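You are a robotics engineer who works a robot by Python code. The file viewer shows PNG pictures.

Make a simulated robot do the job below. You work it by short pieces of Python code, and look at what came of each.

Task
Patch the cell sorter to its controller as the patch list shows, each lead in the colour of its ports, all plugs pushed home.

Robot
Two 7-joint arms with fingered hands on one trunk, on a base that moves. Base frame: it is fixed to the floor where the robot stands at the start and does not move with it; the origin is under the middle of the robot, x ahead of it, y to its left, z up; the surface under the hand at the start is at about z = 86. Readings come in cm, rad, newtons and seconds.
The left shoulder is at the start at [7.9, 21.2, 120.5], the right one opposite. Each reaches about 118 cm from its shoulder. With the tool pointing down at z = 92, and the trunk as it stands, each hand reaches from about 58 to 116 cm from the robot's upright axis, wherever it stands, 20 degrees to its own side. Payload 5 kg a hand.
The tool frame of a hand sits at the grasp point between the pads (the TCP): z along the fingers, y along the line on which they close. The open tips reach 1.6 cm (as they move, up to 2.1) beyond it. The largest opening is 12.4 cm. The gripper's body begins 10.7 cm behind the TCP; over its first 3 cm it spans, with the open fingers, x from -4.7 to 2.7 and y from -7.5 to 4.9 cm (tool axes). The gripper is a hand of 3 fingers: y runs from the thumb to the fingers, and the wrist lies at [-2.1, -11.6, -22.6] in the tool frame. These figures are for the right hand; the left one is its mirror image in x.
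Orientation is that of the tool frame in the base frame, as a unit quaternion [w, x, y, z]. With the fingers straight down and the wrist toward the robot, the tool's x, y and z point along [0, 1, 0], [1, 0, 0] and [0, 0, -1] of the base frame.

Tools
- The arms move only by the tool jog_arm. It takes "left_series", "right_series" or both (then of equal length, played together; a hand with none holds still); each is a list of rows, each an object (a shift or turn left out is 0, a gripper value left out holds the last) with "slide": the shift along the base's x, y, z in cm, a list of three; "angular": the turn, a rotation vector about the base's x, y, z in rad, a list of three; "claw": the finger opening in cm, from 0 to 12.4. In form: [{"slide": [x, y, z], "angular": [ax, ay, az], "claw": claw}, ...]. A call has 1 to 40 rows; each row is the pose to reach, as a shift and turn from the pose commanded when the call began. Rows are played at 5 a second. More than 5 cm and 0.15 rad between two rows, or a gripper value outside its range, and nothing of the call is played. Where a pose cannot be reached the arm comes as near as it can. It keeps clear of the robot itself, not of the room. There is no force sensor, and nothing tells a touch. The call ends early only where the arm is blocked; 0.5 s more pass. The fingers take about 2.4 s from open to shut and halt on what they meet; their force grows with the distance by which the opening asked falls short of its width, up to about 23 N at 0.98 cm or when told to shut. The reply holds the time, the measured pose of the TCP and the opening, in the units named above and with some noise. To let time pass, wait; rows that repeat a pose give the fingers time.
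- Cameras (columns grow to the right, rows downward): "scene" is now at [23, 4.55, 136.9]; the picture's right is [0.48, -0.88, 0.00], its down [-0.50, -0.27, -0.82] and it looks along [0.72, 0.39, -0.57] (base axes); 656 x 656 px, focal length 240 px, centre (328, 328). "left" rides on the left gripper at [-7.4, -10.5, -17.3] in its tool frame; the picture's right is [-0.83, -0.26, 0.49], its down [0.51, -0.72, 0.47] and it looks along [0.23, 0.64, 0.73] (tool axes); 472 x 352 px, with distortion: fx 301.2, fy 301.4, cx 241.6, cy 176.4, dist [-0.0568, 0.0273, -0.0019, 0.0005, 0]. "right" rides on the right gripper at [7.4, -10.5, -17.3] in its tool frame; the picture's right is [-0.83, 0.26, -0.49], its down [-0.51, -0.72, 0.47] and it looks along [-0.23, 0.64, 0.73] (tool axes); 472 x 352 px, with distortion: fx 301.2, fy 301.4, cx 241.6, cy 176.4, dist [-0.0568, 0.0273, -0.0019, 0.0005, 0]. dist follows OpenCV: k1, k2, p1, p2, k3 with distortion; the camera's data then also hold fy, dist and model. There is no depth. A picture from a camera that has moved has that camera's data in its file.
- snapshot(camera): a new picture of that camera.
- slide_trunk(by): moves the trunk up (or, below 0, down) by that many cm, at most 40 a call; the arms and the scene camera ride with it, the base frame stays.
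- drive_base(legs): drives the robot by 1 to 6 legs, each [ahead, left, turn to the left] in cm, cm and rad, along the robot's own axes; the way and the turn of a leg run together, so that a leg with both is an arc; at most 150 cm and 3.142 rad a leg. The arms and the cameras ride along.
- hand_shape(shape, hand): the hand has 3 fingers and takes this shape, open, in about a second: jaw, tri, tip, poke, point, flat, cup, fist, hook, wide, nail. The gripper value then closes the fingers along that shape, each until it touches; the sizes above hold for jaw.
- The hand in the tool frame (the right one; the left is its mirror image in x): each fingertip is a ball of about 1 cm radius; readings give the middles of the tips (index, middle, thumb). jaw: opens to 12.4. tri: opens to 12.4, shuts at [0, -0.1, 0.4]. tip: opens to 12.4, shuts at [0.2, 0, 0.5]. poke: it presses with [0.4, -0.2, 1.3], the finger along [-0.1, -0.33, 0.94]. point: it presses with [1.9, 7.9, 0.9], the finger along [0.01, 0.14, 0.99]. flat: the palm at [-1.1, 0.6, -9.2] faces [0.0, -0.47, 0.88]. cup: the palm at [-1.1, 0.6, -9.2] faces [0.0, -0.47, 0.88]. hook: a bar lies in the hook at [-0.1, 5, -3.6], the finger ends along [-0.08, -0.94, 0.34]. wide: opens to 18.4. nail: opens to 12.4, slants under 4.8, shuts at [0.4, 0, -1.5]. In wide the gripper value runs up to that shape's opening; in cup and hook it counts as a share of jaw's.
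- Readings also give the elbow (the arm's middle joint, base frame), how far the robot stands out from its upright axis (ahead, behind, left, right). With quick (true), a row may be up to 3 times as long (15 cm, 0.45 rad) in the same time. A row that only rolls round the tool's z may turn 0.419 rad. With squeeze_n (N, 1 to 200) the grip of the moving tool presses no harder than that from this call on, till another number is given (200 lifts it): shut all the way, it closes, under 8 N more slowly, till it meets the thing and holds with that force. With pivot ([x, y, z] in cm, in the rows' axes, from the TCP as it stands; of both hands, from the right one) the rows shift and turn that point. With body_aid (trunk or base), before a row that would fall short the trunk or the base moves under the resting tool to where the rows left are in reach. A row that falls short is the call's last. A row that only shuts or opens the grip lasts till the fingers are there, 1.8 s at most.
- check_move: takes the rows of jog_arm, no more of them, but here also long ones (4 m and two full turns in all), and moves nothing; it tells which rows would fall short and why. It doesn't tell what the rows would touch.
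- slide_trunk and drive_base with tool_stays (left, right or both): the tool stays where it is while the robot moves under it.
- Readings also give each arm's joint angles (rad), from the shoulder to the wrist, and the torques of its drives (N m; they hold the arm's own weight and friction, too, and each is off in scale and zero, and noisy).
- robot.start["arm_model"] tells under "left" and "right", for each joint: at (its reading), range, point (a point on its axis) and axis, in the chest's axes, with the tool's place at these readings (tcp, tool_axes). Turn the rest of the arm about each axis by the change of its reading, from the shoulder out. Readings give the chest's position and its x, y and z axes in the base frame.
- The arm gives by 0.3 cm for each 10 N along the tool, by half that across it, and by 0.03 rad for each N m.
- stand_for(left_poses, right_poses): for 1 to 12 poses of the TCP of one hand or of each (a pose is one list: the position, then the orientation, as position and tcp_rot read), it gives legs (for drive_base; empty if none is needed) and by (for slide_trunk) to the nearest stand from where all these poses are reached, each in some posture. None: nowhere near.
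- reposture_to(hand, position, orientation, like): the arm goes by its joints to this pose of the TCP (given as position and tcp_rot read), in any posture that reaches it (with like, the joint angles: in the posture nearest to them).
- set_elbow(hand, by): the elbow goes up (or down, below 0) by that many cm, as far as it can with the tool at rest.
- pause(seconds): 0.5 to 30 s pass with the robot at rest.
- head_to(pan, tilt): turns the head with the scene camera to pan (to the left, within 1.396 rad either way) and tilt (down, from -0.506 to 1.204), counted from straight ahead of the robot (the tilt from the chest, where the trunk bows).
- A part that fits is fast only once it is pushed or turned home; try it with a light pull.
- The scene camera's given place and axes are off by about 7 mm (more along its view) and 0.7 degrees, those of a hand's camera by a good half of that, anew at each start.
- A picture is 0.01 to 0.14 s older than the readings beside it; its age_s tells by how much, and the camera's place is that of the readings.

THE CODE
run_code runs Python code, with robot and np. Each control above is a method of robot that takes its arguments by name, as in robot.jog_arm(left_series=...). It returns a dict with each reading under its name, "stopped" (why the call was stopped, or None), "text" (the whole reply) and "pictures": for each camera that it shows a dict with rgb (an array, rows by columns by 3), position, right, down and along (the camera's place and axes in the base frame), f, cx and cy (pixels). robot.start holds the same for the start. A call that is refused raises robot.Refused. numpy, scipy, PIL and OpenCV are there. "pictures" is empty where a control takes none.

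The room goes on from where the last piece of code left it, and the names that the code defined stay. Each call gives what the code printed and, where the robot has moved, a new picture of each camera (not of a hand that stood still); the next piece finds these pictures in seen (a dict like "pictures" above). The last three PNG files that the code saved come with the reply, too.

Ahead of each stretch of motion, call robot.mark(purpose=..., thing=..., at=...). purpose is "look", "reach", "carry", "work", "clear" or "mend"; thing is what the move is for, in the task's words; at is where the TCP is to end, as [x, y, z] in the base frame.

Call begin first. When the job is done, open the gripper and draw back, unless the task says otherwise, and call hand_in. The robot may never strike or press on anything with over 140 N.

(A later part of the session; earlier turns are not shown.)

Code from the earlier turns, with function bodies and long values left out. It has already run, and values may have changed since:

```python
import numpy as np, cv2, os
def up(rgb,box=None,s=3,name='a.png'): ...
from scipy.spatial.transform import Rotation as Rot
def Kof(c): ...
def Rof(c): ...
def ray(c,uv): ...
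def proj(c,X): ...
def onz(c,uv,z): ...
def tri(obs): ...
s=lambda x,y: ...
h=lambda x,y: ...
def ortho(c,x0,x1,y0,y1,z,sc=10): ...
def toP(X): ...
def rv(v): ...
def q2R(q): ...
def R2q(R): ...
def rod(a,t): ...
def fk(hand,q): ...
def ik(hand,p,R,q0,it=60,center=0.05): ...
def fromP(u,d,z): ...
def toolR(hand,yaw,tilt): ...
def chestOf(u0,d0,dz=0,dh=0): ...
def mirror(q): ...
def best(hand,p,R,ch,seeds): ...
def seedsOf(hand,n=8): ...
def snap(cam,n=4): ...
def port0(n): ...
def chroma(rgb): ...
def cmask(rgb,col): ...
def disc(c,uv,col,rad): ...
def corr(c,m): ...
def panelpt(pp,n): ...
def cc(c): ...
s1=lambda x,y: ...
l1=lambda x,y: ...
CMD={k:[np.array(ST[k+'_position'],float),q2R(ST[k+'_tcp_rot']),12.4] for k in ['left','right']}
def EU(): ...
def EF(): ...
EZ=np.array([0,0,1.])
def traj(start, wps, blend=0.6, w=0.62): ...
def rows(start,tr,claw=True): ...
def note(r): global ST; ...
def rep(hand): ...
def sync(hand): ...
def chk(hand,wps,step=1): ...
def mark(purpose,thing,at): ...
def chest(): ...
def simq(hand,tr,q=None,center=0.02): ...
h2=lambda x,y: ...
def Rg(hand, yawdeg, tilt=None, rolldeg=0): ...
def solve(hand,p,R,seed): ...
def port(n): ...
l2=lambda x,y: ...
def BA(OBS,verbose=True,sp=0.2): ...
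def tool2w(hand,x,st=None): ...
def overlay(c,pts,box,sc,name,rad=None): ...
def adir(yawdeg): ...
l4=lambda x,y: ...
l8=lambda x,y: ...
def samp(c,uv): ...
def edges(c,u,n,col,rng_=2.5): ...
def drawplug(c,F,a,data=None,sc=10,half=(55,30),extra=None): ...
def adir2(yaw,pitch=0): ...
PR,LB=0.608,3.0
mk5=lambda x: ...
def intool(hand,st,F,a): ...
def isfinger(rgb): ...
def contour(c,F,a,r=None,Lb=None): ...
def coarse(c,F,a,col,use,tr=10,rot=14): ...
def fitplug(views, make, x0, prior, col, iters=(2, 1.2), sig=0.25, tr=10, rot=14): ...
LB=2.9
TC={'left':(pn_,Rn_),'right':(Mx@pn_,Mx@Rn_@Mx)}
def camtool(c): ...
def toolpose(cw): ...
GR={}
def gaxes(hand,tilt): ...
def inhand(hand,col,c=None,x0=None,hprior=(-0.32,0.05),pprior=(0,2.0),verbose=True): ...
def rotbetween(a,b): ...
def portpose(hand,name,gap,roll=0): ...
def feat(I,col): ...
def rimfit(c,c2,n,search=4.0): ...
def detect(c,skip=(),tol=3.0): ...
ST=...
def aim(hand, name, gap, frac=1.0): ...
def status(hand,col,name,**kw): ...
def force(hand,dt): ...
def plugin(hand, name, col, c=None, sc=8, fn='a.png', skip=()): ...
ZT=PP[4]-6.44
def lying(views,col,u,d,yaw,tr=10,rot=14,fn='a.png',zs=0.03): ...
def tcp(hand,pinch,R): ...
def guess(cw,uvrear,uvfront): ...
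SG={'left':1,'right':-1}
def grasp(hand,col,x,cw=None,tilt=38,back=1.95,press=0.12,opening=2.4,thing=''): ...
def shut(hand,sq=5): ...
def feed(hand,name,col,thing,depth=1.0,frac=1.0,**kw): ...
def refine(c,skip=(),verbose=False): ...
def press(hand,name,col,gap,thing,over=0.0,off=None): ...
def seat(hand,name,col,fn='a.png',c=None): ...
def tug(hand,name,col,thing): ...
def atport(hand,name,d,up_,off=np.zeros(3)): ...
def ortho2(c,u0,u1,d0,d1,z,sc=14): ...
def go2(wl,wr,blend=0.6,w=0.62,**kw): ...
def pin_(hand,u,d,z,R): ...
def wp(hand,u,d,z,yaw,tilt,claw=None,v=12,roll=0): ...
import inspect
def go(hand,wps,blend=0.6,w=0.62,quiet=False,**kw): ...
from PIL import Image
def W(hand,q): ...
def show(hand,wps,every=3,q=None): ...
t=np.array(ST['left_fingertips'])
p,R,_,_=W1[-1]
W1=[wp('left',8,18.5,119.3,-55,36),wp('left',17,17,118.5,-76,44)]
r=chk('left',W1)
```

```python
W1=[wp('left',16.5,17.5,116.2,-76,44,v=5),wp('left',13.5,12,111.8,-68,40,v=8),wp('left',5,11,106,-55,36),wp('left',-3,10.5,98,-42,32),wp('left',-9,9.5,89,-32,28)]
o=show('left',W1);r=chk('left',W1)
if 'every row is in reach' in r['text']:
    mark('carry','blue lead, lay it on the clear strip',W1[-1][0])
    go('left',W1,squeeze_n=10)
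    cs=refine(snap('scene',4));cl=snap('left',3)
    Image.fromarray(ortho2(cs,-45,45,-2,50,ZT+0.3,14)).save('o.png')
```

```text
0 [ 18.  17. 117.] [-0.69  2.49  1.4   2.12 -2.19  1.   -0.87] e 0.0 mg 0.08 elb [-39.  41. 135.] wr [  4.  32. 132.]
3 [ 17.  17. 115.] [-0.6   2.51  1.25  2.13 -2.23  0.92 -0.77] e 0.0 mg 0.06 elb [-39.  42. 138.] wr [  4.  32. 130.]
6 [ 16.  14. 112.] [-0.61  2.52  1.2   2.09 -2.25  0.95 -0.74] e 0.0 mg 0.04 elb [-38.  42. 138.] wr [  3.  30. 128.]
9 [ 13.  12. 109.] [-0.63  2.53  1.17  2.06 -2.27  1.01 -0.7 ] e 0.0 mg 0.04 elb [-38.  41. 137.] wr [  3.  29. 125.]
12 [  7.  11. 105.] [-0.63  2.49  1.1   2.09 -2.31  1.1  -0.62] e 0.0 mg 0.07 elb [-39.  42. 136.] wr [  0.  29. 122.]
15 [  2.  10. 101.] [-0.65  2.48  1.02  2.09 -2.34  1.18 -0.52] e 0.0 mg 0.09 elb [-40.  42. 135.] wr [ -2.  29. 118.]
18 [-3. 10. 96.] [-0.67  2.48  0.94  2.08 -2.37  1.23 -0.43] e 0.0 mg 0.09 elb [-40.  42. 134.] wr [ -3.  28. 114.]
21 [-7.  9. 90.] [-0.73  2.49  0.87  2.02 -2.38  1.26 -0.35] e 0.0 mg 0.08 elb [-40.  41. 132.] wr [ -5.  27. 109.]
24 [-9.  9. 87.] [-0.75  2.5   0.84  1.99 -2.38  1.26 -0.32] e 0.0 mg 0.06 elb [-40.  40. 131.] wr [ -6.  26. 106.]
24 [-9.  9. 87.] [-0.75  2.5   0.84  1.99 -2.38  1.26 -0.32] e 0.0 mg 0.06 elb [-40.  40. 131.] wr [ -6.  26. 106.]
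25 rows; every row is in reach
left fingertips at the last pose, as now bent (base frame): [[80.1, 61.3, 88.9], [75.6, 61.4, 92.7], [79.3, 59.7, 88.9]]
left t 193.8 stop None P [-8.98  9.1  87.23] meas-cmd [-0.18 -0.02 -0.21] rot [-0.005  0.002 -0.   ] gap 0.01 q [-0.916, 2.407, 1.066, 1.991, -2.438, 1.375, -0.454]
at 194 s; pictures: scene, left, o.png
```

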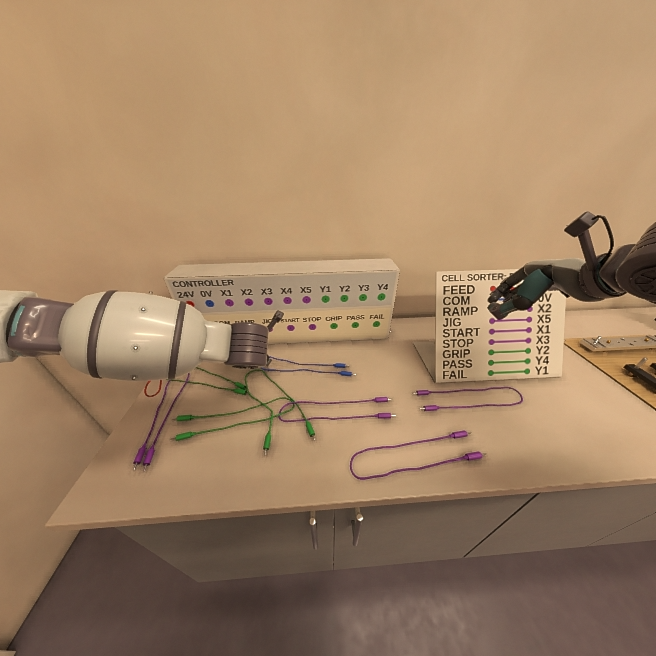

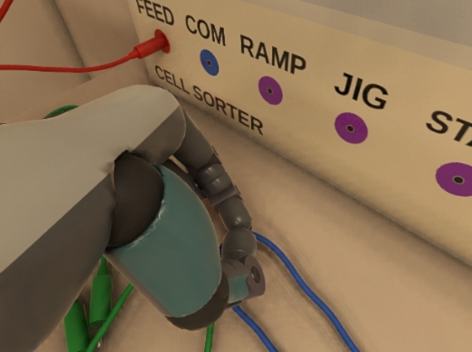

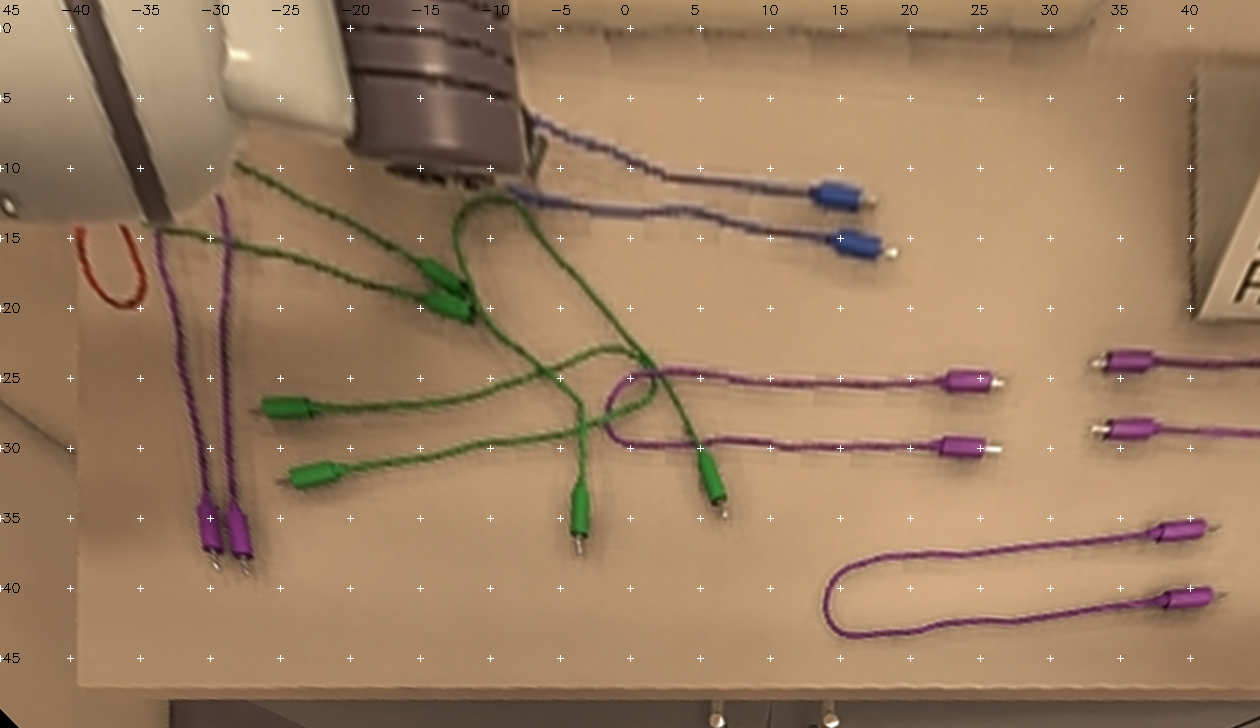

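```python
pc,Rc=chest()
def flipcost(S,E):
    wps=[wp('left',-10,12,97,-40,30),wp('left',*S)];tr=traj(CMD['left'],wps);q0=simq('left',tr)[-1][0]
    p,R,_,_=wp('left',*E);seed=q0.copy();seed[0]+=np.pi;seed[1]=np.pi-seed[1];seed[2]-=np.pi
    best=None
    for ds in (0,-0.3,-0.6,-0.9):
        s=seed.copy();s[0]+=ds;s[2]-=ds*0.8
        pcq,Rcq=pc,Rc
        q1,e,mg,pts=ik('left',Rc.T@(p-pc),Rc.T@R,s,it=40,center=0.0)
        if e>0.1: continue
        P=np.array([W('left',q0+(q1-q0)*f)[0] for f in np.linspace(0,1,21)]);a,b=P[0],P[-1];n=(b-a)/np.linalg.norm(b-a)
        t=np.clip((P-a)@n,0,np.linalg.norm(b-a));dev=np.linalg.norm(P-a-t[:,None]*n,axis=1).max();sink=min(a[2],b[2])-P[:,2].min()
        if best is None or dev<best[0]: best=(round(dev,1),round(sink,1),q0.round(2),q1.round(2),P[::4].round(0).tolist())
    return best
for S,E in [((-20,25,110,-70,40),(-10,22,108,-90,38)),((-30,28,112,-80,45),(-15,25,110,-90,38)),((-30,35,115,-90,50),(-20,30,112,-90,45)),((-35,35,115,-90,50),(-25,32,112,-90,45)),((-25,38,112,-90,55),(-15,35,110,-90,50))]:
    print(S,E,flipcost(S,E))
```

```text
(-20, 25, 110, -70, 40) (-10, 22, 108, -90, 38) (np.float64(2.0), np.float64(0.1), array([-0.04,  1.65,  0.61,  2.36, -2.02,  0.79, -1.48]), array([ 2.53,  1.27, -2.02,  2.23, -1.82,  0.63, -1.79]), [[-19.0, 25.0, 109.0], [-21.0, 25.0, 108.0], [-19.0, 24.0, 107.0], [-14.0, 23.0, 106.0], [-9.0, 23.0, 106.0], [-9.0, 22.0, 107.0]])
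(-30, 28, 112, -80, 45) (-15, 25, 110, -90, 38) (np.float64(1.7), np.float64(0.0), array([ 0.04,  1.31,  0.73,  2.2 , -1.52,  0.94, -2.23]), array([ 2.31,  1.43, -1.7 ,  2.26, -1.67,  0.74, -1.99]), [[-29.0, 28.0, 111.0], [-22.0, 26.0, 110.0], [-17.0, 25.0, 110.0], [-14.0, 25.0, 110.0], [-13.0, 25.0, 109.0], [-14.0, 25.0, 109.0]])
(-30, 35, 115, -90, 50) (-20, 30, 112, -90, 45) (np.float64(7.0), np.float64(0.0), array([ 0.12,  1.15,  0.83,  2.22, -1.28,  1.15, -2.43]), array([ 2.37,  1.63, -1.73,  2.3 , -1.42,  0.7 , -2.22]), [[-29.0, 35.0, 114.0], [-19.0, 32.0, 115.0], [-14.0, 31.0, 115.0], [-13.0, 30.0, 114.0], [-16.0, 30.0, 112.0], [-19.0, 30.0, 111.0]])
(-35, 35, 115, -90, 50) (-25, 32, 112, -90, 45) (np.float64(9.0), np.float64(0.0), array([ 0.14,  1.11,  0.86,  2.12, -1.24,  1.25, -2.52]), array([ 2.41,  1.74, -1.76,  2.27, -1.28,  0.76, -2.4 ]), [[-34.0, 35.0, 114.0], [-23.0, 31.0, 115.0], [-17.0, 30.0, 116.0], [-18.0, 30.0, 115.0], [-21.0, 31.0, 113.0], [-24.0, 32.0, 111.0]])
(-25, 38, 112, -90, 55) (-15, 35, 110, -90, 50) (np.float64(7.8), np.float64(0.0), array([ 0.02,  1.07,  0.83,  2.35, -1.31,  1.04, -2.37]), array([ 2.28,  1.68, -1.74,  2.46, -1.56,  0.57, -2.04]), [[-24.0, 38.0, 111.0], [-13.0, 36.0, 112.0], [-8.0, 35.0, 112.0], [-7.0, 35.0, 111.0], [-10.0, 35.0, 109.0], [-14.0, 35.0, 109.0]])
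at 194 s; pictures: none, as the robot has not moved
```

```python
W1=[(None,None,2.4,5,0.6),wp('left',-10,11,96,-38,30,2.4,v=10),wp('left',-20,27,110,-72,42,2.4,v=14)]
r=chk('left',W1)
mark('clear','blue lead',W1[-1][0])
go('left',W1,blend=0.4)
cs=refine(snap('scene',4))
Image.fromarray(ortho2(cs,-45,45,-2,50,ZT+0.3,14)).save('o.png')
print(toP(ST['left_elbow']))
```

```text
19 rows; every row is in reach
left fingertips at the last pose, as now bent (base frame): [[60.3, 66.2, 109.9], [56.6, 69.8, 112.6], [58.7, 65.5, 109.8]]
left t 198.6 stop None P [-19.37  26.6  108.37] meas-cmd [-0.11 -0.12 -0.21] rot [-0.007  0.003 -0.003] gap 2.35 q [-0.463, 1.562, 1.058, 2.382, -1.97, 0.787, -1.578]
[-61.651  75.639 120.75 ]
at 199 s; pictures: scene, left, o.png
```

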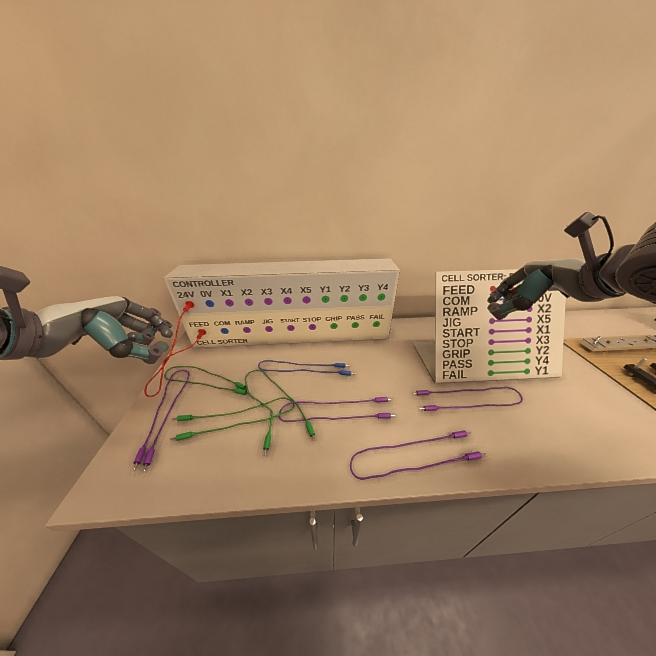

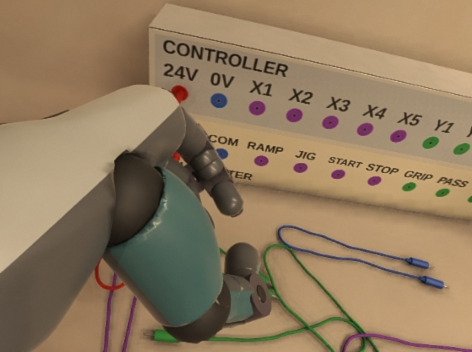

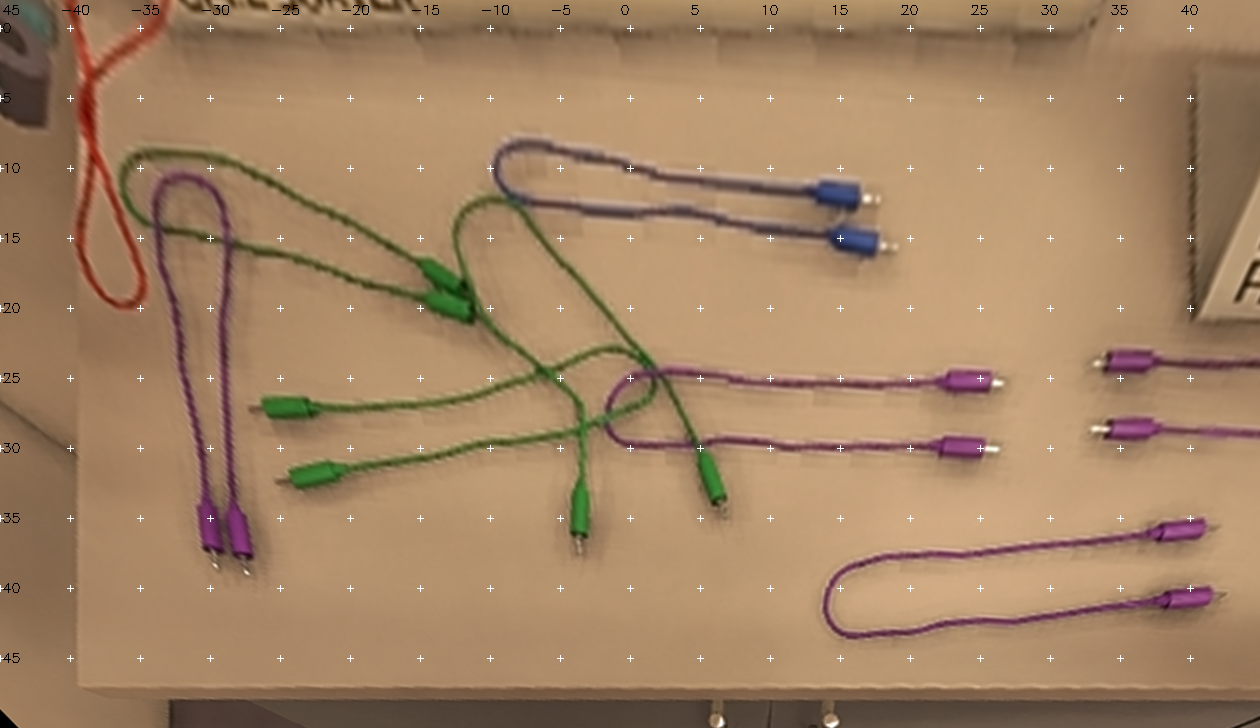

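```python
def R2q(R): x=Rot.from_matrix(R).as_quat();return [float(x[3]),float(x[0]),float(x[1]),float(x[2])]
pc,Rc=chest();q0=np.array(ST['left_joint angles'])
for E,seed in [((-4,20,104,-88,38),[2.1,1.1,-1.6,2.1,-1.8,0.6,-1.8]),((-10,24,108,-88,38),[2.1,1.2,-1.6,2.2,-1.8,0.6,-1.8]),((3,17,100,-92,38),[2.1,1.0,-1.6,2.0,-1.8,0.6,-1.8])]:
    p,R,_,_=wp('left',*E);q1,e,mg,pts=ik('left',Rc.T@(p-pc),Rc.T@R,seed,it=40,center=0.0);print(E,q1.round(2),round(e,2))
    for f in np.linspace(0,1,7):
        a,b,_=W('left',q0+(q1-q0)*f);print('   ',a.round(0),'elbow',b[3].round(0),'wrist',b[5].round(0))
```

```text
(-4, 20, 104, -88, 38) [ 2.11  1.15 -1.64  2.22 -2.09  0.74 -1.57] 0.0
    [-19.  27. 108.] elbow [-61.  76. 121.] wrist [-32.  43. 124.]
    [-22.  26. 107.] elbow [-61.  77. 118.] wrist [-34.  43. 122.]
    [-21.  25. 105.] elbow [-61.  76. 114.] wrist [-34.  41. 119.]
    [-17.  23. 104.] elbow [-60.  72. 111.] wrist [-31.  39. 117.]
    [-11.  22. 104.] elbow [-59.  66. 111.] wrist [-27.  36. 117.]
    [ -5.  21. 103.] elbow [-57.  60. 114.] wrist [-22.  34. 118.]
    [ -3.  20. 103.] elbow [-56.  56. 121.] wrist [-18.  32. 119.]
(-10, 24, 108, -88, 38) [ 2.16  1.33 -1.6   2.29 -1.9   0.76 -1.75] 0.0
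    [-19.  27. 108.] elbow [-61.  76. 121.] wrist [-32.  43. 124.]
    [-20.  26. 108.] elbow [-61.  76. 119.] wrist [-33.  43. 123.]
    [-19.  26. 107.] elbow [-61.  76. 117.] wrist [-33.  42. 122.]
    [-17.  25. 107.] elbow [-61.  73. 115.] wrist [-32.  40. 121.]
    [-13.  25. 107.] elbow [-60.  70. 115.] wrist [-29.  39. 121.]
    [-10.  24. 107.] elbow [-60.  66. 118.] wrist [-26.  37. 122.]
    [ -9.  24. 107.] elbow [-59.  64. 122.] wrist [-24.  36. 123.]
(3, 17, 100, -92, 38) [ 2.06  0.98 -1.68  2.11 -2.18  0.7  -1.52] 0.0
    [-19.  27. 108.] elbow [-61.  76. 121.] wrist [-32.  43. 124.]
    [-23.  25. 106.] elbow [-61.  78. 117.] wrist [-35.  42. 121.]
    [-22.  23. 104.] elbow [-61.  76. 111.] wrist [-35.  41. 117.]
    [-16.  21. 102.] elbow [-59.  71. 107.] wrist [-31.  37. 114.]
    [ -7.  19. 101.] elbow [-57.  63. 107.] wrist [-25.  33. 113.]
    [  1.  18. 100.] elbow [-54.  55. 111.] wrist [-17.  30. 113.]
    [ 4. 17. 99.] elbow [-51.  49. 120.] wrist [-12.  28. 115.]
at 199 s; pictures: none, as the robot has not moved
```

```python
def repose(hand,w,seed):
    pc,Rc=chest();p,R=w[0],w[1];q1,e,mg,pts=ik(hand,Rc.T@(p-pc),Rc.T@R,seed,it=40,center=0.0)
    r=robot.reposture_to(hand=hand,position=[float(x) for x in p],orientation=R2q(R),like=[float(x) for x in q1]);note(r)
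    CMD[hand][0]=p.copy();CMD[hand][1]=R.copy();rep(hand);return r
def viewpose(hand,u,d,yaw,v=12,back=4.5,h=4.3,tilt=38):
    # u,d: middle of the plug body
    X=toP(fromP(u,d,ZT+h)-adir(yaw)*back);return wp(hand,X[0],X[1],X[2],yaw+6.5*SG[hand],tilt,2.4,v)
V=viewpose('left',16.1,15.3,-98)
mark('reach','blue lead, first plug',V[0])
r=repose('left',wp('left',-4,20,104,-88,38),[2.1,1.1,-1.6,2.1,-1.8,0.6,-1.8])
print(r['text'][:300])
if ST['left_joint angles'][0]>1.5:
    go('left',[wp('left',7,15.5,95,-91,38,2.4,14),V[:3]+(9,)])
    cw=refine(snap('left'),verbose=True);up(cw['rgb'],None,2,'l.png')
```

```text
left t 207.6 stop None P [ -3.13  19.96 102.44] meas-cmd [ 0.18  0.02 -0.09] rot [-0.005  0.001 -0.001] gap 2.36 q [2.03, 1.152, -1.562, 2.213, -2.084, 0.764, -1.597]
clock: 207.6
left_position: [71.29, 51.91, 102.44]
left_tcp_rot: [0.266, 0.548, 0.77, -0.191]
left_finger_gap: 2.36
left_shape: nail
left_fingertips: [[-0.46, 2.23, -1.42], [1.27, -0.4, -5.73], [-0.21, -2.26, -1.76]]
left_joint angles: [2.03, 1.152, -1.562, 2.213, -2.084, 0.764, -1.597]
left_joint t
left t 210.4 stop None P [12.32 14.49 89.09] meas-cmd [-0.01 -0.16  0.04] rot [ 0.001 -0.002 -0.   ] gap 2.36 q [1.829, 0.766, -1.602, 1.976, -2.447, 0.738, -1.388]
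['START', 'GRIP', 'PASS', 'FAIL'] [ 0.036  0.005 -0.024 -0.     0.     0.   ] 0.04329767849566224
at 210 s; pictures: scene, left, l.png
```

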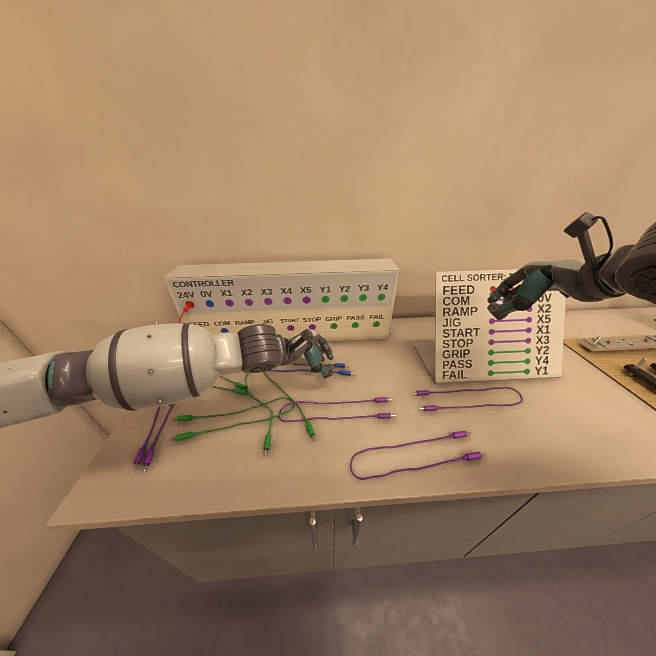

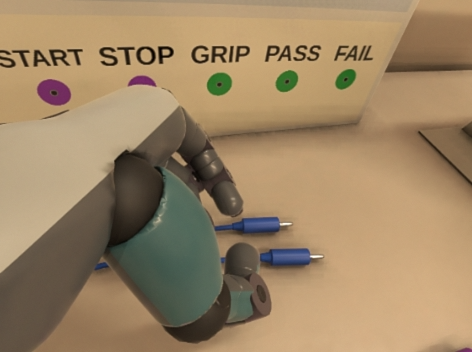

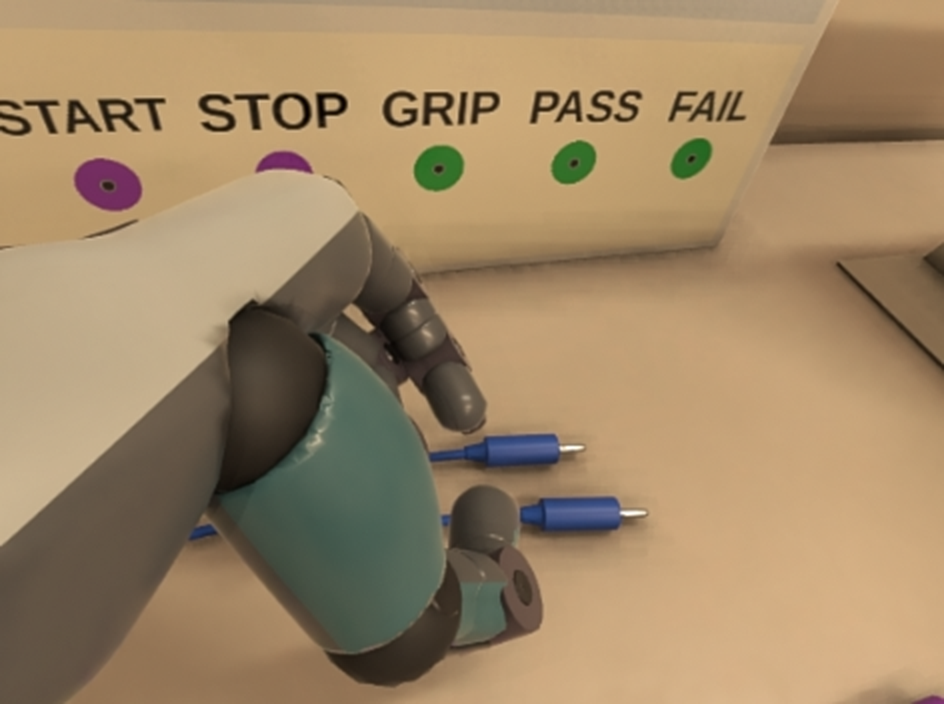

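```python
import re
src=inspect.getsource(edges);print([n for n in re.findall(r'(\w+)\(',src) if n in globals()])
x=lying([cw],'b',*guess(cw,(542/2,514/2),(618/2,514/2)))
x2=lying([cw],'b',*guess(cw,(486/2,450/2),(556/2,449/2)),fn='b.png')
```

```text
['edges', 'samp', 'cmask', 'isfinger']
front face u,d,yaw,z [  17.61   15.9  -102.72   86.83] sd [0.02 0.02 0.32 0.03] rms 0.15 [32]
front face u,d,yaw,z [ 16.34  12.51 -98.76  86.86] sd [0.02 0.03 0.35 0.05] rms 0.2 [47]
at 210 s; pictures: a.png, b.png
```

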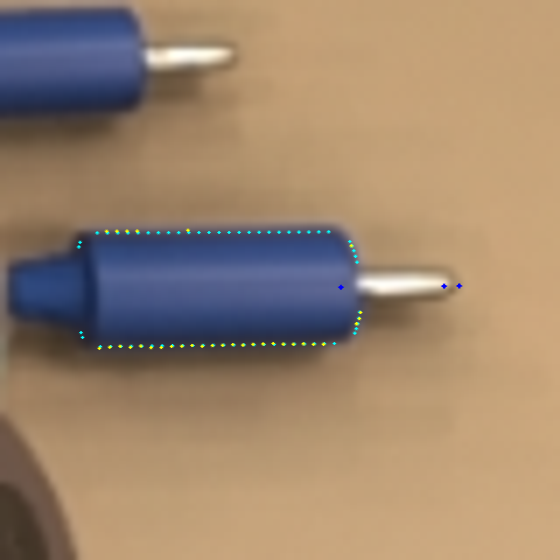

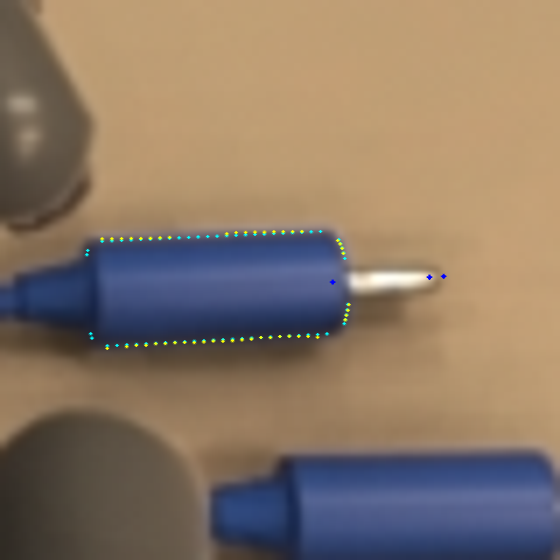

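```python
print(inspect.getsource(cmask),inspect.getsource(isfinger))
print(cw['rgb'][245:270,290].tolist())
grasp('left','b',x,cw,back=2.1,thing='blue lead, first plug')
shut('left')
p=CMD['left'][0].copy();mark('carry','blue lead, first plug to COM',p+EZ*2.2)
go('left',[(p+EZ*2.2,None,0,4)],blend=0.2)
g=inhand('left','b');Image.fromarray(drawplug(g['ct'],g['F'],g['a'],g['data'][0][2],sc=8,half=(60,40))).save('a.png')
```

```text
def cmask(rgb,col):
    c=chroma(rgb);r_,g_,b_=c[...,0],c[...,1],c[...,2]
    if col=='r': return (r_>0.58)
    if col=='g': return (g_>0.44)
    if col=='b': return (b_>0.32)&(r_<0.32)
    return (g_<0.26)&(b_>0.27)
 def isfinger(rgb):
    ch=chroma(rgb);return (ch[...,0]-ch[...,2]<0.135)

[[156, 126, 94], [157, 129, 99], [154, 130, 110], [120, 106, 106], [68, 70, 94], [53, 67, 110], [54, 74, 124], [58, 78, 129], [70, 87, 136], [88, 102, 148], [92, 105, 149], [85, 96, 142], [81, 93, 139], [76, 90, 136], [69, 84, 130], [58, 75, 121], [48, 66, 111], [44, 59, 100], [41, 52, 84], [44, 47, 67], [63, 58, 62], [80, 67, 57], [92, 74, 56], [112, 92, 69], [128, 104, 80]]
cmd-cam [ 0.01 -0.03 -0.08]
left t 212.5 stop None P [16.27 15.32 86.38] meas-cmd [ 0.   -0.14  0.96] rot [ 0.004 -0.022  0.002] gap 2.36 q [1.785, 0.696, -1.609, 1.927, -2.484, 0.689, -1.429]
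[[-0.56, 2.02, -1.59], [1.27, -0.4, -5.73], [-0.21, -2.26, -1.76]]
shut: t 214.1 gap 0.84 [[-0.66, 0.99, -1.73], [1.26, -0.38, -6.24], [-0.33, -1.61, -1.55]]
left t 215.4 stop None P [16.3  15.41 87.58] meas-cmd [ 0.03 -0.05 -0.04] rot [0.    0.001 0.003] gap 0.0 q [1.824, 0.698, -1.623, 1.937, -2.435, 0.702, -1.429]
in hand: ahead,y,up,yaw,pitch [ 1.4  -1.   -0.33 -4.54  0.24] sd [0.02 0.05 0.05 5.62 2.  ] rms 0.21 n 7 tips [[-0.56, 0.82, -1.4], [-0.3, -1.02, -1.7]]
at 215 s; pictures: scene, left, a.png
```

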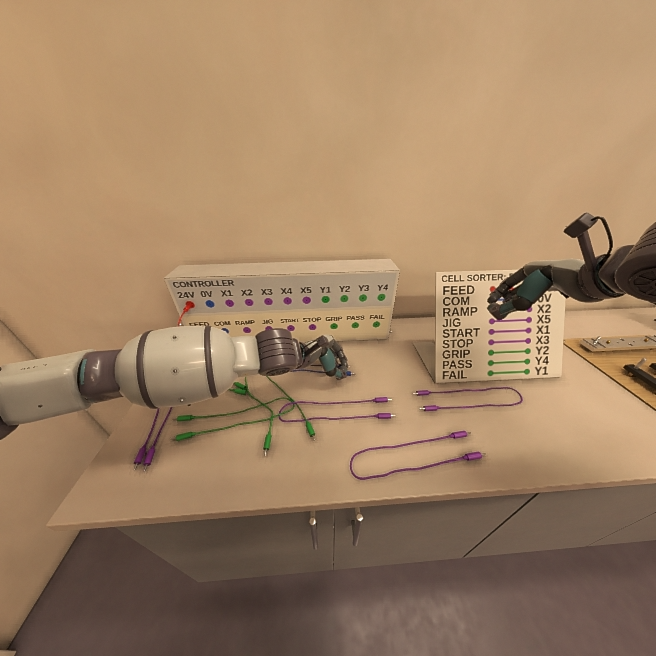

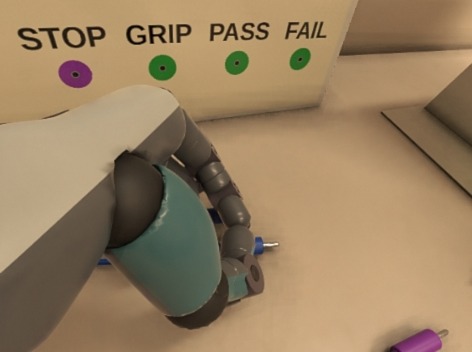

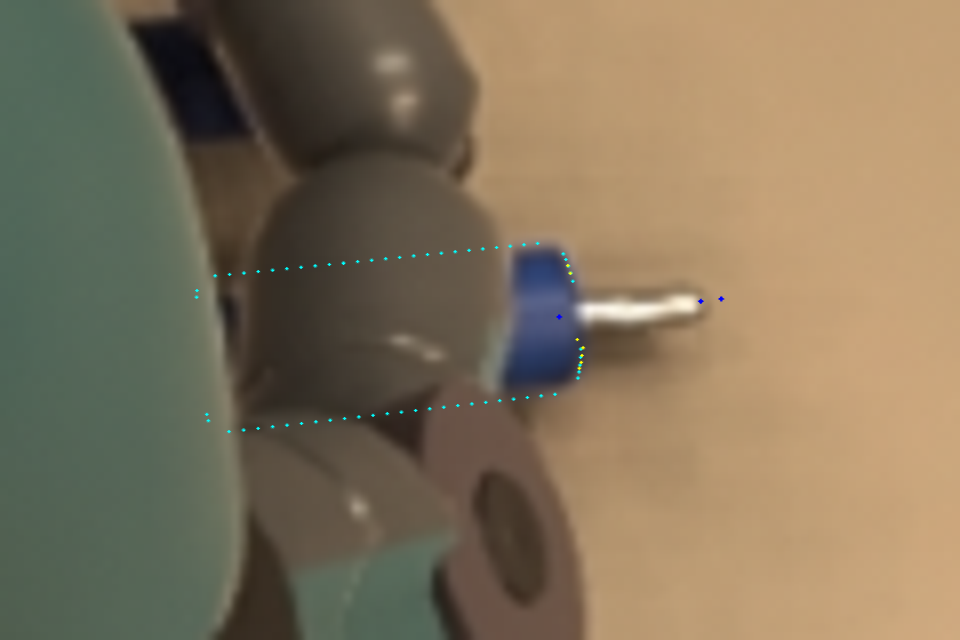

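```python
V=viewpose('left',16.1,15.3,-101,v=7,back=4.5,h=4.3)
mark('mend','blue lead, first plug',V[0])
go('left',[V],blend=0.3)
cw=refine(snap('left'),verbose=True);up(cw['rgb'],(150,150,400,330),4,'l.png')
```

```text
left t 217.0 stop None P [12.44 14.49 89.29] meas-cmd [0.07 0.03 0.24] rot [-0.    -0.005 -0.007] gap 2.39 q [1.847, 0.766, -1.62, 1.953, -2.379, 0.681, -1.475]
['START', 'GRIP', 'PASS', 'FAIL'] [-0.052  0.079 -0.074  0.    -0.    -0.002] 0.11220135480031956
at 217 s; pictures: scene, left, l.png
```

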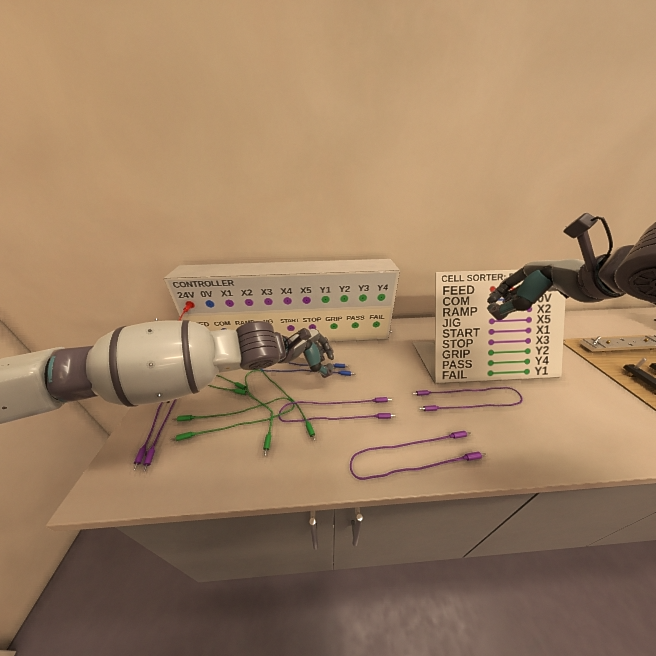

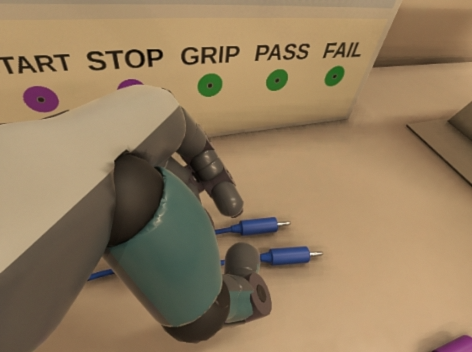

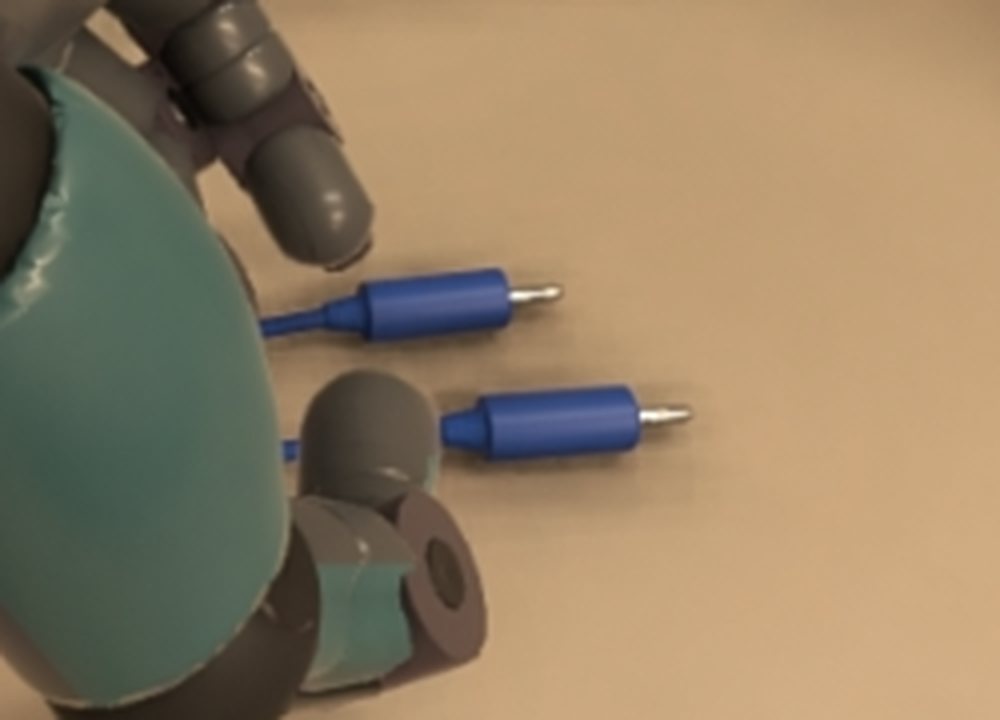

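```python
def isfinger(rgb):
    ch=chroma(rgb);return (ch[...,0]-ch[...,2]<0.135)&(np.asarray(rgb).sum(-1)<345)
def tipsat(hand,opening):
    s=SG[hand];h=opening/2+1.03
    return np.array([[-0.46*s,h,-1.42],[-0.21*s,-h,-1.76]])
def clear_(hand,p,R,opening,plugs):
    # least clearance between each fingertip (capsule) and plug bodies
    out=[]
    for k,t in enumerate(tipsat(hand,opening)):
        dirn=np.array([0,0.42*(1 if k==0 else -1),-0.9]);pts=np.array([p+R@(t+dirn*s) for s in np.linspace(0,2.5,11)]);row=[]
        for x in plugs:
            F=fromP(x[0],x[1],ZT+0.6);a=adir(x[2]);w=pts-F;s=w@a;rr=np.linalg.norm(w-s[:,None]*a,axis=1)
            da=np.maximum(np.maximum(s,-LB-s),0);dr=np.maximum(rr-0.6,0);row.append((np.hypot(da,dr)-1.0).min())
        out.append(np.round(row,2).tolist())
    return out
def gpose(hand,x,back=2.1,side=0,tilt=38,press=0.12,dy=6.5):
    R=Rg(hand,x[2]+dy*SG[hand],tilt);lat=R[:,1]*[1,1,0];lat/=np.linalg.norm(lat)
    return tcp(hand,fromP(x[0],x[1],ZT+0.85-press)-adir(x[2])*back+lat*side,R),R     # side>0: toward the index
def grasp(hand,col,x,cw,thing,back=2.1,start=None,side=0,opening=2.4,tilt=38,dy=6.5,purpose='reach'):
    pw,Rw=toolpose(cw);off=0.7*(CMD[hand][0]-pw)
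    pg,R=gpose(hand,x,back,side,tilt,dy=dy);p0=pg if start is None else gpose(hand,x,start,side,tilt,dy=dy)[0]+EZ*0.15
    mark(purpose,thing,pg+off)
    wps=[(p0+off+EZ*1.9,R,opening,7),(p0+off,None,opening,3)]+([] if start is None else [(pg+off,None,opening,2)])
    go(hand,wps,blend=0.3,squeeze_n=5);GR[hand]=dict(tilt=tilt,tq=np.array(ST[hand+'_joint torques']))
    dz=ST[hand+'_position'][2]-CMD[hand][0][2];print('off',off.round(2),'dz',round(dz,2),ST[hand+'_fingertips'])
    return dz<0.42
def pick(hand,col,thing,dest):
    shut(hand);p=CMD[hand][0].copy();mark('carry',thing+' to '+dest,p+EZ*2.2)
    go(hand,[(p+EZ*2.2,None,0,4)],blend=0.2)
    if ST[hand+'_finger_gap']<0.4: print('EMPTY');return False
    g=inhand(hand,col);Image.fromarray(drawplug(g['ct'],g['F'],g['a'],g['data'][0][2],sc=8,half=(60,40))).save('a.png');return True
x=lying([cw],'b',*guess(cw,(150+488/4,150+428/4),(150+635/4,150+418/4)))
x2=lying([cw],'b',*guess(cw,(150+365/4,150+312/4),(150+505/4,150+297/4)),fn='b.png')
for b,s,o in [(2.1,0,2.4),(1.0,-0.3,2.4),(0.7,-0.3,2.4),(0.7,-0.2,2.2),(0.5,-0.2,2.2),(2.1,-0.2,2.2)]: print(b,s,o,clear_('left',*gpose('left',x,b,s),o,[x,x2]))
```

```text
front face u,d,yaw,z [  17.45   16.02 -102.15   87.16] sd [0.06 0.04 0.27 0.11] rms 0.19 [57]
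front face u,d,yaw,z [ 16.32  12.62 -98.06  86.91] sd [0.03 0.04 0.31 0.07] rms 0.18 [58]
2.1 0 2.4 [[0.68, -0.88], [0.61, 3.66]]
1.0 -0.3 2.4 [[0.38, -0.5], [0.91, 4.06]]
0.7 -0.3 2.4 [[0.38, -0.36], [0.91, 4.11]]
0.7 -0.2 2.2 [[0.38, -0.36], [0.71, 3.92]]
0.5 -0.2 2.2 [[0.38, -0.25], [0.71, 3.96]]
2.1 -0.2 2.2 [[0.38, -0.62], [0.71, 3.76]]
at 217 s; pictures: a.png, b.png
```

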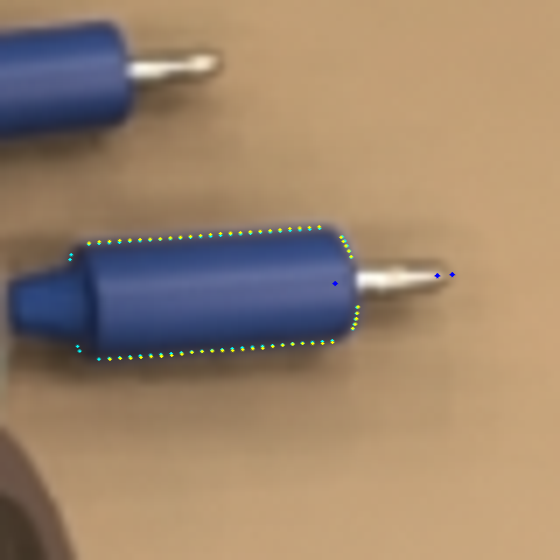

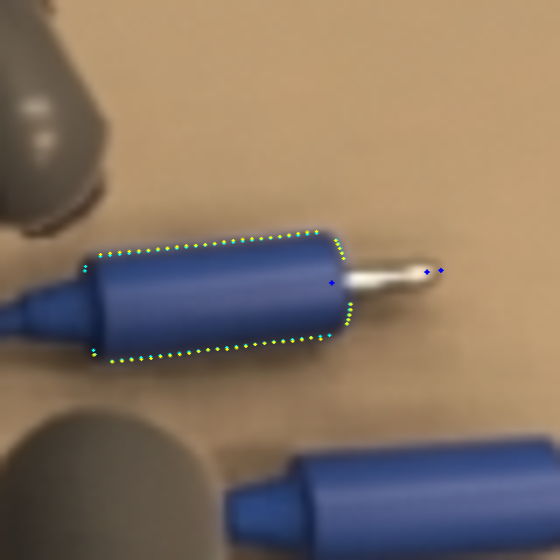

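```python
PRC={'r':PR}
def lying(views,col,u,d,yaw,tr=10,rot=14,fn='a.png',draw=True):
    global PR
    mk=lambda x:(fromP(x[0],x[1],ZT+0.6),adir(x[2]));x0=np.array([u,d,yaw]);PR0=PR;res=[]
    x,sd,data,rms=fitplug([(c,0) for c in views],mk,x0,lambda x:(x-x0)/[1.5,1.5,20],col,tr=tr,rot=rot)
    c,ok,t,n=data[0];e=np.full(62,np.nan);e[ok]=((t-contour(c,*mk(x))[0][ok])*n).sum(1)
    print('front face u,d,yaw',x.round(2),'sd',sd.round(2),'rms',round(rms,2),'n',[int(k[1].sum()) for k in data],'edge excess px',np.round([np.nanmean(e[:24]),np.nanmean(e[24:48])],2))
    if draw:
        D=np.linalg.norm(c['position']-mk(x)[0]);hf=40 if D<36 else 20
        Image.fromarray(drawplug(c,*mk(x),t,sc=240//hf,half=(hf,hf))).save(fn)
    return x
def clear_(hand,p,R,opening,plugs):
    out=[];ss=np.arange(-6,1.41,0.1);rad=np.where(ss>0,0.18,np.where(ss>=-LB,0.6,np.where(ss>-3.75,0.36,0.16)))
    for k,t in enumerate(tipsat(hand,opening)):
        dirn=np.array([0,0.42*(1 if k==0 else -1),-0.9]);pts=np.array([p+R@(t+dirn*s) for s in np.linspace(0,2.5,11)]);row=[]
        for x in plugs:
            F=fromP(x[0],x[1],ZT+0.6);a=adir(x[2]);w=pts-F;s=w@a;rr=np.linalg.norm(w-s[:,None]*a,axis=1)
            row.append((np.hypot(s[:,None]-ss,np.maximum(rr[:,None]-rad,0))-1.0).min())
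        out.append(np.round(row,2).tolist())
    return out
print(PR)
x=lying([cw],'b',*x[:3]);x2=lying([cw],'b',*x2[:3],fn='b.png')
for b,s,o in [(2.1,0,2.4),(2.2,0.2,2.2),(2.2,0.25,2.1),(2.25,0.2,2.0)]: print(b,s,o,clear_('left',*gpose('left',x2,b,s),o,[x2,x]))
```

```text
0.608
front face u,d,yaw [  17.64   15.88 -102.08] sd [0.01 0.01 0.34] rms 0.31 n [57] edge excess px [0.31 0.34]
front face u,d,yaw [ 16.36  12.57 -98.04] sd [0.01 0.01 0.32] rms 0.2 n [57] edge excess px [0.2 0.2]
2.1 0 2.4 [[0.68, 3.72], [0.61, -0.67]]
2.2 0.2 2.2 [[0.78, 3.85], [0.31, -0.35]]
2.2 0.25 2.1 [[0.78, 3.85], [0.21, -0.25]]
2.25 0.2 2.0 [[0.68, 3.76], [0.21, -0.24]]
at 217 s; pictures: a.png, b.png
```

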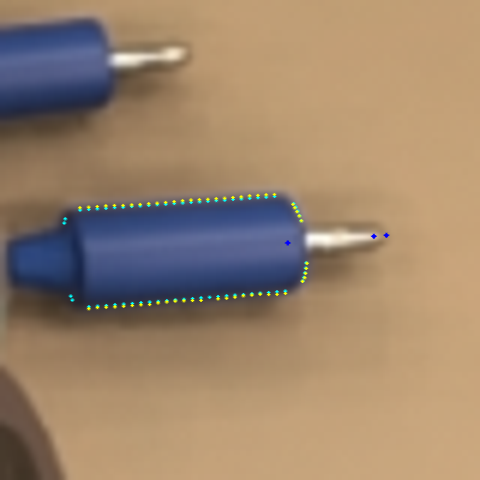

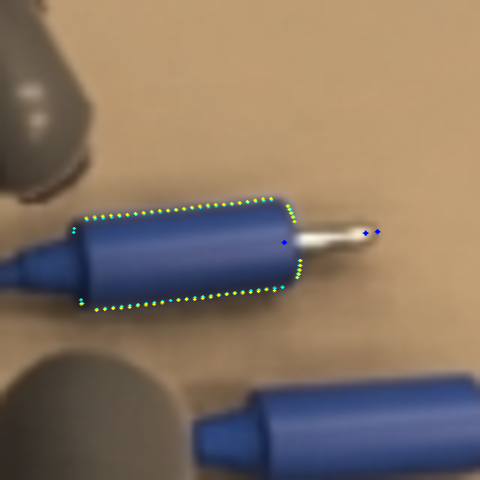

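```python
PR=0.62
ok=grasp('left','b',x2,cw,'blue lead, first plug',back=2.15,side=0.22,opening=2.1)
if ok: pick('left','b','blue lead, first plug','COM')
```

```text
left t 219.0 stop None P [14.79 11.91 85.76] meas-cmd [-0.16 -0.04  0.37] rot [-0.005  0.006 -0.004] gap 2.04 q [1.796, 0.682, -1.613, 1.859, -2.459, 0.695, -1.401]
off [ 0.08  0.   -0.08] dz 0.37 [[-0.5, 1.95, -1.36], [1.24, -0.41, -5.66], [-0.41, -2.02, -1.64]]
shut: t 220.2 gap 0.72 [[-0.5, 1.17, -1.48], [1.29, -0.45, -6.0], [-0.29, -1.53, -1.74]]
left t 221.6 stop None P [14.93 12.06 87.72] meas-cmd [-0.02  0.12  0.13] rot [-0.001  0.002 -0.001] gap 0.66 q [1.815, 0.689, -1.6, 1.88, -2.44, 0.719, -1.405]
in hand: ahead,y,up,yaw,pitch [ 2.27  0.08 -0.32 -6.57 -0.04] sd [0.02 0.04 0.05 1.21 1.7 ] rms 0.12 n 24 tips [[-0.5, 1.17, -1.48], [-0.29, -1.53, -1.74]]
at 222 s; pictures: scene, left, a.png
```

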